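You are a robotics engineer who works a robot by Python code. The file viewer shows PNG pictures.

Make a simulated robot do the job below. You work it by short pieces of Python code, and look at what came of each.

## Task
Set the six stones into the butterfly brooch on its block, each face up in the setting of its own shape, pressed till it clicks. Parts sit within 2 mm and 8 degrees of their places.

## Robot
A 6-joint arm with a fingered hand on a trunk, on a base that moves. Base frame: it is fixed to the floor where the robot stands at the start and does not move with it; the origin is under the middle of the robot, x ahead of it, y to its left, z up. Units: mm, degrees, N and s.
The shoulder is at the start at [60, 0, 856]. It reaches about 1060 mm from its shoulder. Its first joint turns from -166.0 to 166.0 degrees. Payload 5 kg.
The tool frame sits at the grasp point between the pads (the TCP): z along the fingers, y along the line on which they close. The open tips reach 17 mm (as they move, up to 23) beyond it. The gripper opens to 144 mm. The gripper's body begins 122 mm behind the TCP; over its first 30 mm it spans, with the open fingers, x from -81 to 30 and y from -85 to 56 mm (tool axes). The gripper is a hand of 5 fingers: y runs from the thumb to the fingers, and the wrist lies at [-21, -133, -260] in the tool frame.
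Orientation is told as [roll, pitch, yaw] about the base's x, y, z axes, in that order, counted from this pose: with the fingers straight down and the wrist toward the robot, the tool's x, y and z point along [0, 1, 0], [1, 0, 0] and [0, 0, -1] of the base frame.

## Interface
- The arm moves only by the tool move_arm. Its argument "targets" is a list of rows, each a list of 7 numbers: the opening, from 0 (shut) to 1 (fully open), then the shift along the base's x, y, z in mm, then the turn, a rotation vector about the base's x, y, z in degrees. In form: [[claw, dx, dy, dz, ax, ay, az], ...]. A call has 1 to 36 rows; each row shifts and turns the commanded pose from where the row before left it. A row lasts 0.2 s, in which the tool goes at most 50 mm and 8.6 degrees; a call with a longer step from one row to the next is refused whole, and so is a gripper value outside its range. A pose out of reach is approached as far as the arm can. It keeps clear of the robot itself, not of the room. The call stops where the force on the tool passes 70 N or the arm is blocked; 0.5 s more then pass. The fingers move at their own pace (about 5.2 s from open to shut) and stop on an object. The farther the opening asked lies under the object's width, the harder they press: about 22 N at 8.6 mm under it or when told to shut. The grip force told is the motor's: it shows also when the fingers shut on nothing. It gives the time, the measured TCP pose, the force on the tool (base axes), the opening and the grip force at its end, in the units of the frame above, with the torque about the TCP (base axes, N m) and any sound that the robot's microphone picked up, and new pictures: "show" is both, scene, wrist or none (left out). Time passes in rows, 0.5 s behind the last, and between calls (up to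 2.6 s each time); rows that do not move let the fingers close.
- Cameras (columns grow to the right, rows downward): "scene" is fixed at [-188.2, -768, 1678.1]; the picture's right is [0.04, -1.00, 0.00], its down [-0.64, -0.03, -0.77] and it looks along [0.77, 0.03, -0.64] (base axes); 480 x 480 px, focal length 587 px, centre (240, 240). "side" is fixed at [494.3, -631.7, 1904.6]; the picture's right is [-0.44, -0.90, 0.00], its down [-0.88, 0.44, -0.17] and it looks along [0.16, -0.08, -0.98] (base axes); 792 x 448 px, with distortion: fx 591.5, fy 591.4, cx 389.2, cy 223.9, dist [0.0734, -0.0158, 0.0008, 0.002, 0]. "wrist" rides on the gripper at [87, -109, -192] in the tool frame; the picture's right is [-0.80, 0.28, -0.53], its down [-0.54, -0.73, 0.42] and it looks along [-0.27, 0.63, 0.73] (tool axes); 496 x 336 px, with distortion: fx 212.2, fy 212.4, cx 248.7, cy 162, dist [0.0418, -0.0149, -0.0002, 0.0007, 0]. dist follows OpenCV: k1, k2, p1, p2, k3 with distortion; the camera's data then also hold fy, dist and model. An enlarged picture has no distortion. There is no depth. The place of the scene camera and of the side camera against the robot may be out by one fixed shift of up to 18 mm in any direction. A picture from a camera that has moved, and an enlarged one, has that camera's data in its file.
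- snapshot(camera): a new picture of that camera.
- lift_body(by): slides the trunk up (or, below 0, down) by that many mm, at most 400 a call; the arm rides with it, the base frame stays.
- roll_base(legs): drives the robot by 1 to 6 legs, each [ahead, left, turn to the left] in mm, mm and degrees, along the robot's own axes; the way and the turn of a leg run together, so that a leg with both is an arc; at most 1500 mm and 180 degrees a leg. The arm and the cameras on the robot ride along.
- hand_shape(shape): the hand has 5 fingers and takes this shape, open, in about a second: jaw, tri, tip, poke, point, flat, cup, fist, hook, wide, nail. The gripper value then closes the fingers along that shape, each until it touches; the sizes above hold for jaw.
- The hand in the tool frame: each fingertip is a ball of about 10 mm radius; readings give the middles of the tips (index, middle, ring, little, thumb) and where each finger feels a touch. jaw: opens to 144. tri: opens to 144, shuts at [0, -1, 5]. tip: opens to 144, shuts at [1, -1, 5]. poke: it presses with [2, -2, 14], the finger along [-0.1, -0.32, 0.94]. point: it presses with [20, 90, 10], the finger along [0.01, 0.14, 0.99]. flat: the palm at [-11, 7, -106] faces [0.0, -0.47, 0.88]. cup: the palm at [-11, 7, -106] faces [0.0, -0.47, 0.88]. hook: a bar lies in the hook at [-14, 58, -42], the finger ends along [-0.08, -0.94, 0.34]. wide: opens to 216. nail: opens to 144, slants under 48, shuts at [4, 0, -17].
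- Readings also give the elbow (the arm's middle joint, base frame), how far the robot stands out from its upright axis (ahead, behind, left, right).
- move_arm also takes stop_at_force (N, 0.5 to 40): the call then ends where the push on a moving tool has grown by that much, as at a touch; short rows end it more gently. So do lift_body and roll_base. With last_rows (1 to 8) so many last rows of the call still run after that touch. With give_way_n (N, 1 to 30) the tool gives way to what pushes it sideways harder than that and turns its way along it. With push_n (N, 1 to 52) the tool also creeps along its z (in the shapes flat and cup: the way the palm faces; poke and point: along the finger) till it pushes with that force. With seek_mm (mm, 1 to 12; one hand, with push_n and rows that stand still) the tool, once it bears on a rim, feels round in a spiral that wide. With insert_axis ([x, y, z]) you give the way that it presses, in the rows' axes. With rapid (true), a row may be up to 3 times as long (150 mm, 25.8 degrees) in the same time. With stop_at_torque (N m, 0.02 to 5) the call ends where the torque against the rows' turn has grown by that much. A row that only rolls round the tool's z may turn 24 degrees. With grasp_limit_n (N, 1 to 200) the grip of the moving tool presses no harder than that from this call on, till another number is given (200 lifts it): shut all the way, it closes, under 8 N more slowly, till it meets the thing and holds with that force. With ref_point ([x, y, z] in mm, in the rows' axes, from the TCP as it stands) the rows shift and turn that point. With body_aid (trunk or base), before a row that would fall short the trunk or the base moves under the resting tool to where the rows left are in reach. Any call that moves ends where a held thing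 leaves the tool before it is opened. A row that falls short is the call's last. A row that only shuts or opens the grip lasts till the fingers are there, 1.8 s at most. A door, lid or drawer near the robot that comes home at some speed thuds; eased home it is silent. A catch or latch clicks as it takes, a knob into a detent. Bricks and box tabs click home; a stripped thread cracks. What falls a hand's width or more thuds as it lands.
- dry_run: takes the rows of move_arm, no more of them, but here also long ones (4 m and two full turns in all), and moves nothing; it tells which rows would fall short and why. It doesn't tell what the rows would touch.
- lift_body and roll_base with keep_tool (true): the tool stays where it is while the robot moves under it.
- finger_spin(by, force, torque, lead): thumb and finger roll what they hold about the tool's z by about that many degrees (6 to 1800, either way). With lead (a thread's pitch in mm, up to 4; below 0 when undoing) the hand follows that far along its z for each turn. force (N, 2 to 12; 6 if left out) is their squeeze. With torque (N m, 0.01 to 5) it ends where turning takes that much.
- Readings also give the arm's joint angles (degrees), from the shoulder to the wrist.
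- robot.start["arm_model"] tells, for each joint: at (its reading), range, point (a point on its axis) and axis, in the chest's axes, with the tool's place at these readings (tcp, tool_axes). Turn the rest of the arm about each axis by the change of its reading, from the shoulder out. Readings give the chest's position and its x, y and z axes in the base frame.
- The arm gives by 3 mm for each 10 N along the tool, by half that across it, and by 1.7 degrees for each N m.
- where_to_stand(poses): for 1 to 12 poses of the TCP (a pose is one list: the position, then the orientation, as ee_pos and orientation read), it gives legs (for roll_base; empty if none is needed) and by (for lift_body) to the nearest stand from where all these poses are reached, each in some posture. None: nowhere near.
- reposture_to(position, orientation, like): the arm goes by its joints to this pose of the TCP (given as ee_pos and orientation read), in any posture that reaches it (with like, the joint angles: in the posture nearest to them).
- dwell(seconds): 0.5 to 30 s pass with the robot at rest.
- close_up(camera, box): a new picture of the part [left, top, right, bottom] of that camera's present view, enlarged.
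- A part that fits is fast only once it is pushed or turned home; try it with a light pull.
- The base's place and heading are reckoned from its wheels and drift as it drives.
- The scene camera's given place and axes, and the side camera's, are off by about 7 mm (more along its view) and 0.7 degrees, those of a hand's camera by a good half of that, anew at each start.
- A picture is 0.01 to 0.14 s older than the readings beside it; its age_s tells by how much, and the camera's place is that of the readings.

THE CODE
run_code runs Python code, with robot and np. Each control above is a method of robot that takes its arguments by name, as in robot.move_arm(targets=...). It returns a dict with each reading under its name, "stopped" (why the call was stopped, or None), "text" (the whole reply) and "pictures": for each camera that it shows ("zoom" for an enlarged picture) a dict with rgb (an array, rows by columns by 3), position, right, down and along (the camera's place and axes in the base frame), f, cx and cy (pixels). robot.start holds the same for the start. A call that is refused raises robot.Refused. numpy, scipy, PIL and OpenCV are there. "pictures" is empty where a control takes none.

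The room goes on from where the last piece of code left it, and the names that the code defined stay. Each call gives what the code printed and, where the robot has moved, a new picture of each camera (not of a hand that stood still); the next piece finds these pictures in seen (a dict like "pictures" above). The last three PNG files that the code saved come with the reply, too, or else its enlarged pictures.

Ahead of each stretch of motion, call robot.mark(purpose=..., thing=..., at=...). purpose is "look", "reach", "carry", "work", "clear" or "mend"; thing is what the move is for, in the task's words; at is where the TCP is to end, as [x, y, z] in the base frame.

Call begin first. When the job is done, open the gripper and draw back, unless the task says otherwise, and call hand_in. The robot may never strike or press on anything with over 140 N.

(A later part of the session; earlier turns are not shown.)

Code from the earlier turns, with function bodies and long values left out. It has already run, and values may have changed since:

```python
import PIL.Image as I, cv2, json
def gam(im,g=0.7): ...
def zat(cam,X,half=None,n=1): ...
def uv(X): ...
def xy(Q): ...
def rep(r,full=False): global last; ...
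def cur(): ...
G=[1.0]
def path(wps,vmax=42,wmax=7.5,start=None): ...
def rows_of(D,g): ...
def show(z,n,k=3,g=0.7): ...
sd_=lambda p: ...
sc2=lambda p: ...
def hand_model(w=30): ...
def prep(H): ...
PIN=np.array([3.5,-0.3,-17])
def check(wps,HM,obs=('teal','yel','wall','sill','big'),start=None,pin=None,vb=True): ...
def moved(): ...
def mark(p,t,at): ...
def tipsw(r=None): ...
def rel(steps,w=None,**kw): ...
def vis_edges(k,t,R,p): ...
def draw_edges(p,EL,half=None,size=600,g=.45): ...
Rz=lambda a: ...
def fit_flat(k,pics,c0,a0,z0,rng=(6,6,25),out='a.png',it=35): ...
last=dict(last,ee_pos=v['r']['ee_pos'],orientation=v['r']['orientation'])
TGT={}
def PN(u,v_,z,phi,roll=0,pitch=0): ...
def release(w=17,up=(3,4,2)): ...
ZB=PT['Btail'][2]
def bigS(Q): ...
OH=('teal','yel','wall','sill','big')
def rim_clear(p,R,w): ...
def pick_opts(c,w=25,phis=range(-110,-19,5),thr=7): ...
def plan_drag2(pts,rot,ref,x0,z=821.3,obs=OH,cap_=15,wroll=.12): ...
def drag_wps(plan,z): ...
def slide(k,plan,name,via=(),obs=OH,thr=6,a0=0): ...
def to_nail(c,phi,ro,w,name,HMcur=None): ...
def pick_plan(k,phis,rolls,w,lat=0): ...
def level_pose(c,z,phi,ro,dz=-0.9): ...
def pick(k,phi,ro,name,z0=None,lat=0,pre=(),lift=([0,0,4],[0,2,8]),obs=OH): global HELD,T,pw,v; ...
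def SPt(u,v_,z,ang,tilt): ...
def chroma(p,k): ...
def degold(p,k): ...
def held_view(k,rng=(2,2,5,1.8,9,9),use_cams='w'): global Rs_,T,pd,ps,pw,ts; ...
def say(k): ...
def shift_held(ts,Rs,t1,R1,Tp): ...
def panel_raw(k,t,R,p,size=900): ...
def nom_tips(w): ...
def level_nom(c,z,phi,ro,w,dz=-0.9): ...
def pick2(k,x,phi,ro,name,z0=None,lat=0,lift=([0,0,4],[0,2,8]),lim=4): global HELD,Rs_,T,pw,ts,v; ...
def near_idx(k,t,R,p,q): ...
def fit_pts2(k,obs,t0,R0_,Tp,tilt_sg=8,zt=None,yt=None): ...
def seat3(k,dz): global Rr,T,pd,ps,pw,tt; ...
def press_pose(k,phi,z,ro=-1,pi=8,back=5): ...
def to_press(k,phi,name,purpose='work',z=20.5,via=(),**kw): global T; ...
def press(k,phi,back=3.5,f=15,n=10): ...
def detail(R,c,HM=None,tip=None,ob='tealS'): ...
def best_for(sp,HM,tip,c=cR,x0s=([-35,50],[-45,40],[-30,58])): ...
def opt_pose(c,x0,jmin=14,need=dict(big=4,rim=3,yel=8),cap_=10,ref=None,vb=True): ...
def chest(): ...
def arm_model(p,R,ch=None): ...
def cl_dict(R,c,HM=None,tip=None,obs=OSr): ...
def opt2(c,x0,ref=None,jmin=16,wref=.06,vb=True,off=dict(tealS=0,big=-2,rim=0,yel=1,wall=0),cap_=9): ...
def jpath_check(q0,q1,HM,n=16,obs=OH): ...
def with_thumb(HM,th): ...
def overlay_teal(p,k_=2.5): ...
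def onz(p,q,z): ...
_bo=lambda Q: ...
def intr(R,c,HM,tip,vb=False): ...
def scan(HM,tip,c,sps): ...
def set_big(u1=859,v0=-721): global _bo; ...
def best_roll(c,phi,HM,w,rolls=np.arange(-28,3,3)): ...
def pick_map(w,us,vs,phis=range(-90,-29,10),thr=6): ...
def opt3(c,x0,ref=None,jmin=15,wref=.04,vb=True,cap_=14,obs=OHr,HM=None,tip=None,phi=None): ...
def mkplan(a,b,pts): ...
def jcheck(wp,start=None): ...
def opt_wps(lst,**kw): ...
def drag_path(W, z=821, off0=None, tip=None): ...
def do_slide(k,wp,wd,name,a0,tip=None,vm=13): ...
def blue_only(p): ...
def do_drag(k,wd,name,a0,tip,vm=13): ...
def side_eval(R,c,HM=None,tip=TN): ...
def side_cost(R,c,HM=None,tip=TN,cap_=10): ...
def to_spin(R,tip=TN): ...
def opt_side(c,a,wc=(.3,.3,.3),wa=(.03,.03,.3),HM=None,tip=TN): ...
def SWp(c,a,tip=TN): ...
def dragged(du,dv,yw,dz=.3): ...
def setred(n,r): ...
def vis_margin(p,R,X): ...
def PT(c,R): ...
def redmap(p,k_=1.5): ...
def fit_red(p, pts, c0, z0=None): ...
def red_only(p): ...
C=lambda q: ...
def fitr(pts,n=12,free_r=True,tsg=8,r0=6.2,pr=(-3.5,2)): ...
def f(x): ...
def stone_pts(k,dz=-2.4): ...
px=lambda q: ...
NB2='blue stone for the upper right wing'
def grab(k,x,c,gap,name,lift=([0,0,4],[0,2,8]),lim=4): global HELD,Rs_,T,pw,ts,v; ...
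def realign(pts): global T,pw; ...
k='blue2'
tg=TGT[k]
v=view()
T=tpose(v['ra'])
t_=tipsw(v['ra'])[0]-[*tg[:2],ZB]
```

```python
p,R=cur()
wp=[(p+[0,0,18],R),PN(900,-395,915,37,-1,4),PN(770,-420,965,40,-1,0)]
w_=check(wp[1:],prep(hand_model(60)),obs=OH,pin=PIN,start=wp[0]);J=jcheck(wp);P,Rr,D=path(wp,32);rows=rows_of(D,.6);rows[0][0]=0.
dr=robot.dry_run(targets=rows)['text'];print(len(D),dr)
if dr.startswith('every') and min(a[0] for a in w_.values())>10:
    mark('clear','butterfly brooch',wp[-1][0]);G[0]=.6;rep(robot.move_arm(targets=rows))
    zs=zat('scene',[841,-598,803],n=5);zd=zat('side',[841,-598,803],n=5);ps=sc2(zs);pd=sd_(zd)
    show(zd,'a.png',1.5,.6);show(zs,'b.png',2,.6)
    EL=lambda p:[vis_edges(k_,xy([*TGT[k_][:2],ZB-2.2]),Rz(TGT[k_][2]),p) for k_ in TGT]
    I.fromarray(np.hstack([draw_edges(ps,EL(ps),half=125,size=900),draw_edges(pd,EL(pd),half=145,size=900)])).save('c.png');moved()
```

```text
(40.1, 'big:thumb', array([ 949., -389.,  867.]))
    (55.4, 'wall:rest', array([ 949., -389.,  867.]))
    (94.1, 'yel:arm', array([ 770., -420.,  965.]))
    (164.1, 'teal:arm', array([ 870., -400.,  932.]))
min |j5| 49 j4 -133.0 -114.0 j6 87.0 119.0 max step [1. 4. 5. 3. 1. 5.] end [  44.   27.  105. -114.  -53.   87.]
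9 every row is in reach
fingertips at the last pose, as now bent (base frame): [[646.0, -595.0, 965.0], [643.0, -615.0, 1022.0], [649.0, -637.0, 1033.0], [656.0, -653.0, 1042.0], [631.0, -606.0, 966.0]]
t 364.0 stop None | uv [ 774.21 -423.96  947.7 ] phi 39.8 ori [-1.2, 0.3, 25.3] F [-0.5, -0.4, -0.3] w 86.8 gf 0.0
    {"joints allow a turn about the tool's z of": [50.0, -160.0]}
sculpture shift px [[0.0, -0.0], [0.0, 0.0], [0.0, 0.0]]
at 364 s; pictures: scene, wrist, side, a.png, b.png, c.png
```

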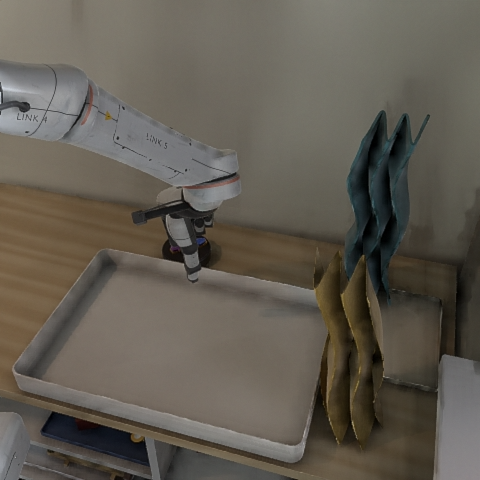

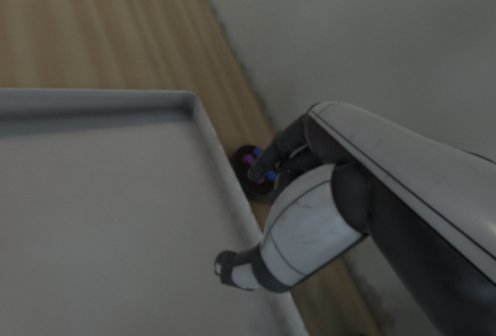

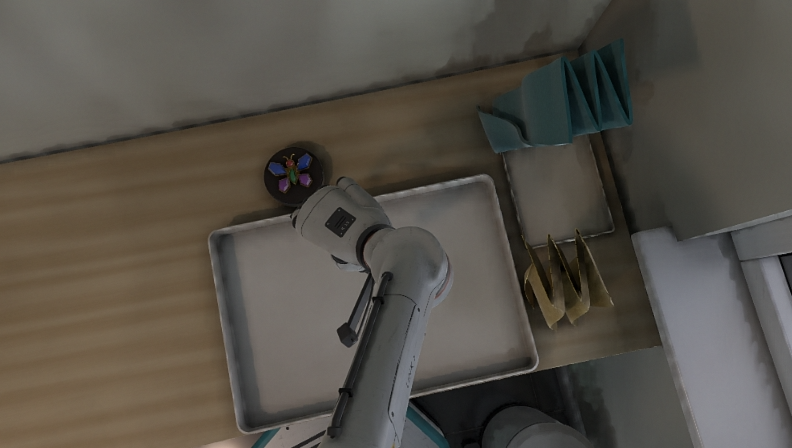

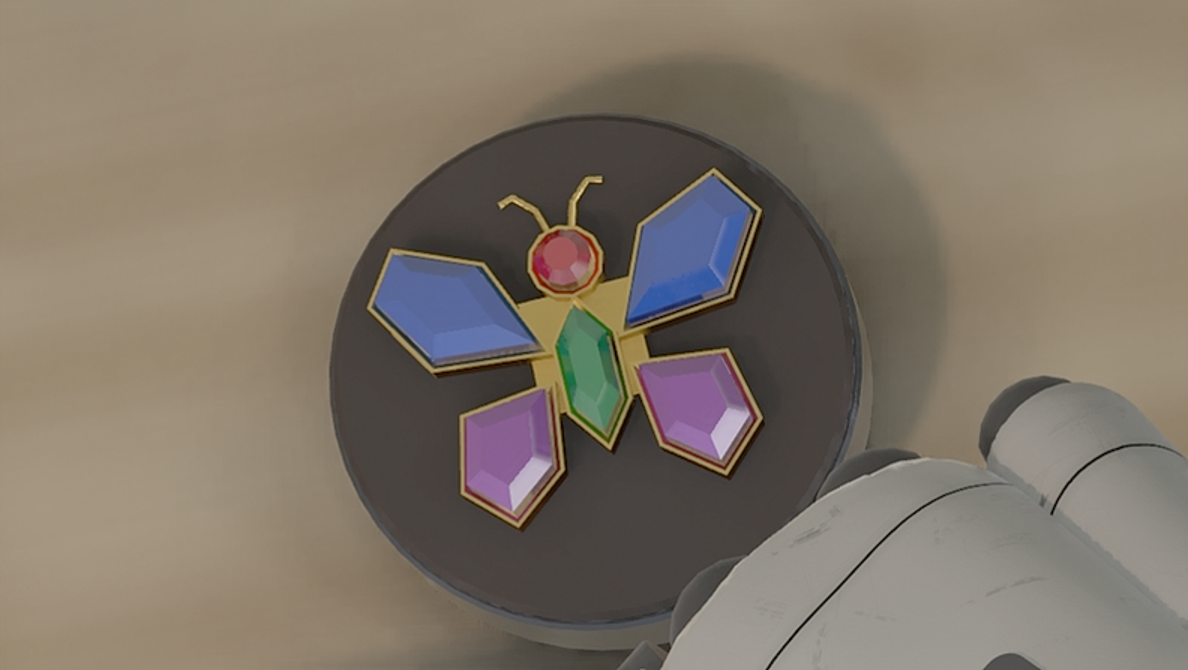

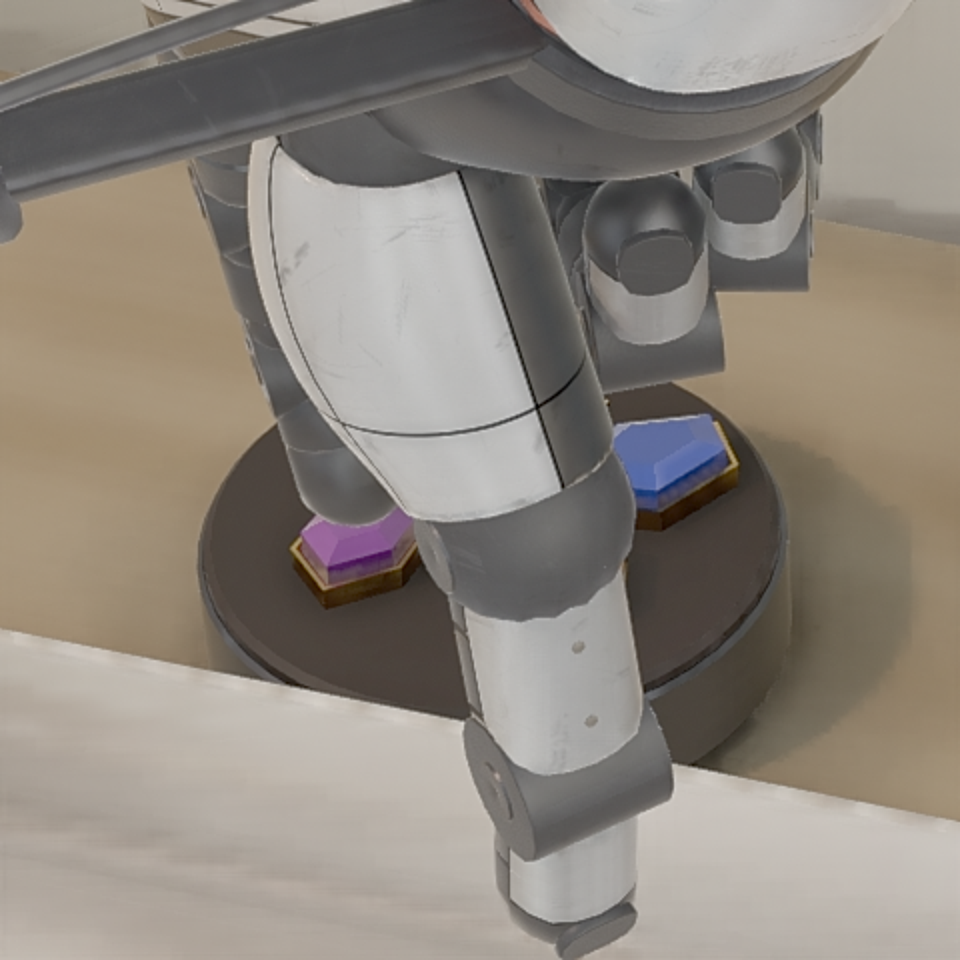

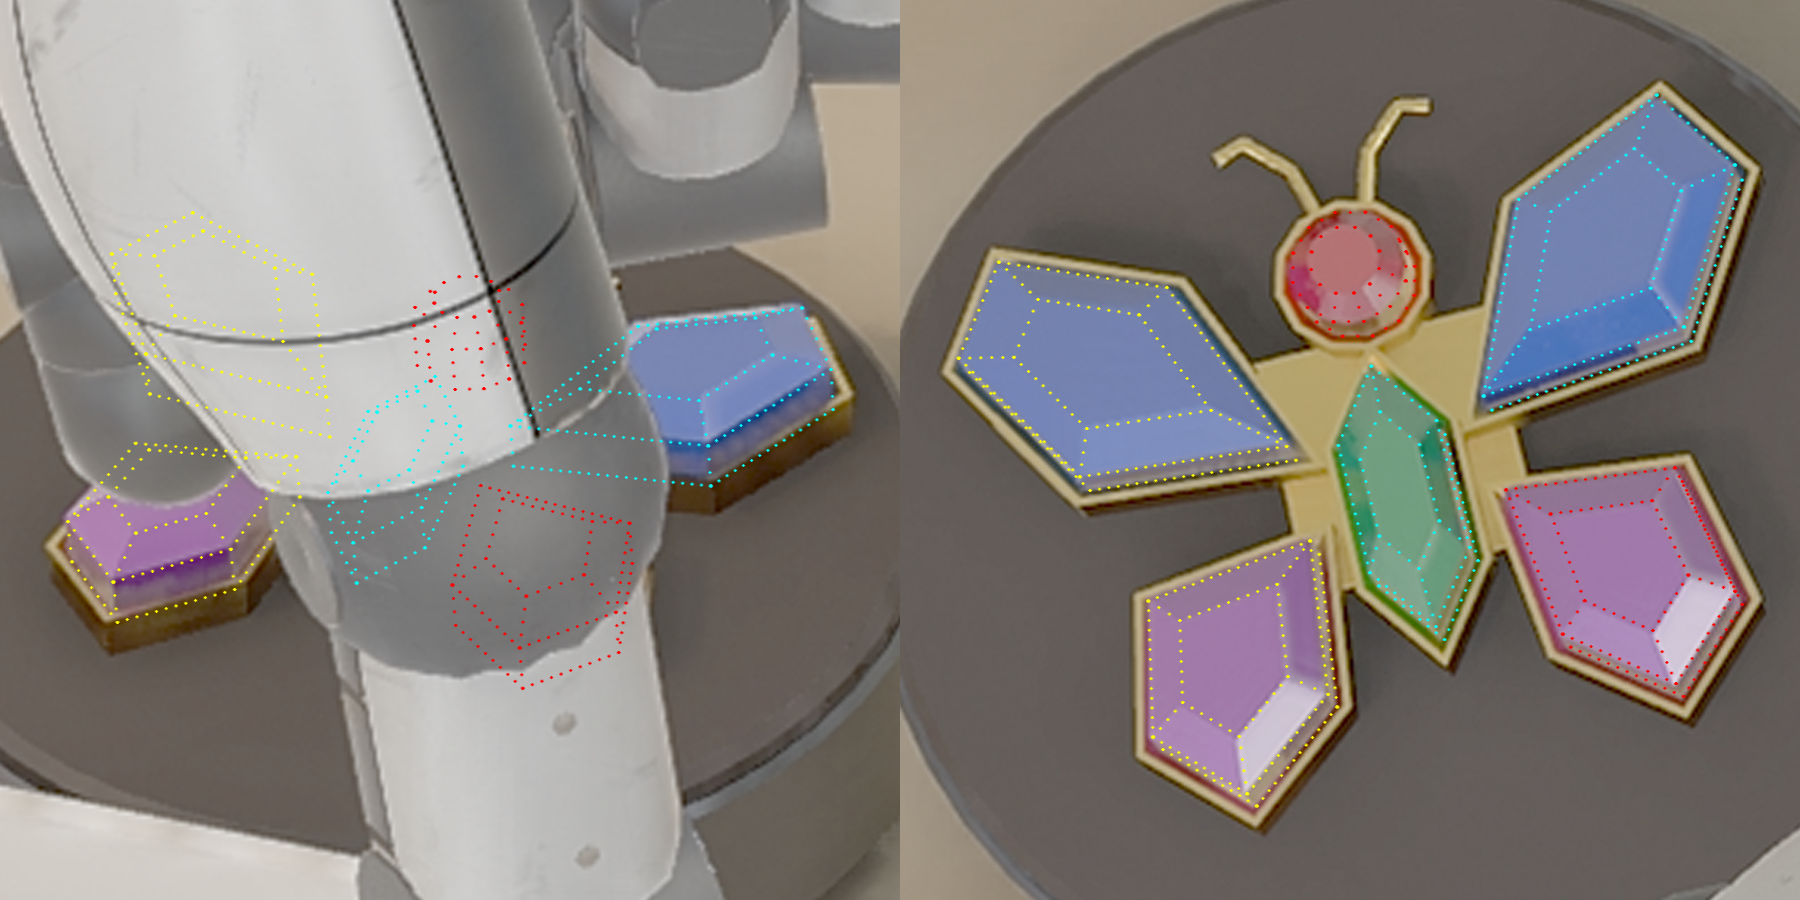

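```python
for k_ in TGT:
    x=fit_flat(k_,[degold(pd,k_)] if 0 else [pd],TGT[k_][:2],TGT[k_][2],ZB-2.3,(1.2,1.2,10 if k_=='red' else 5),out=None);print('   off',(x-TGT[k_]).round(2))
```

```text
blue1 uv,angle [ 949.12 -333.44 -148.93] score 0.62
   off [0.29 0.14 0.65]
blue2 uv,angle [ 951.65 -384.89 -138.65] score 0.67
   off [ 0.3   0.28 -0.22]
purple1 uv,angle [ 918.48 -380.76  -57.  ] score 0.67
   off [-0.01  0.15 -0.24]
purple2 uv,angle [ 916.54 -340.68 -170.49] score 0.68
   off [ 0.12  0.34 -0.73]
green uv,angle [ 930.29 -360.04  126.5 ] score 0.69
   off [ 0.19  0.26 -0.64]
red uv,angle [ 956.02 -358.42  305.73] score 0.53
   off [  1.38   0.78 -13.77]
at 364 s; pictures: none, as the robot has not moved
```

```python
zd=zat('side',[841,-598,803],n=12);pd=sd_(zd);k='red'
e=vis_edges(k,xy([*TGT[k][:2],ZB-2.3])+xy([.2,.23,0]),Rz(TGT[k][2]),pd);im1=draw_edges(pd,[e],half=30,size=800,g=.6)
q=np.vstack(e[:2]);c=(q.max(0)+q.min(0))/2;kk=800/60;M=np.array([[kk,0,-kk*(c[0]-30)],[0,kk,-kk*(c[1]-30)]])
im0=cv2.warpAffine(gam(pd['rgb'],.6),M,(800,800),flags=cv2.INTER_CUBIC);I.fromarray(np.hstack([im0,im1])).save('a.png')
```

```text
at 364 s; pictures: a.png
```

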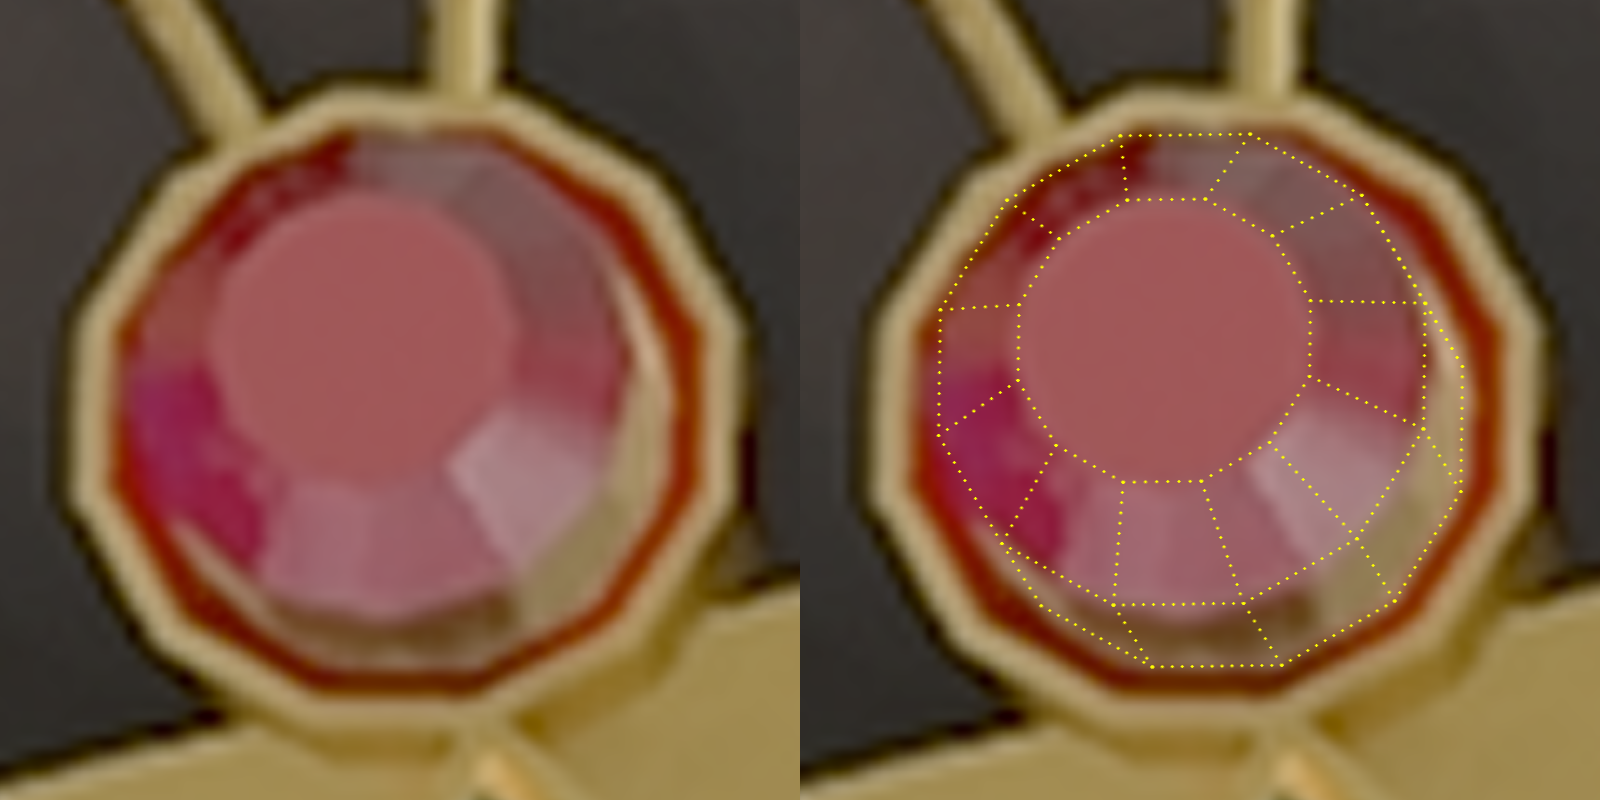

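Request:
hand_in()

```text
Handed in.
```

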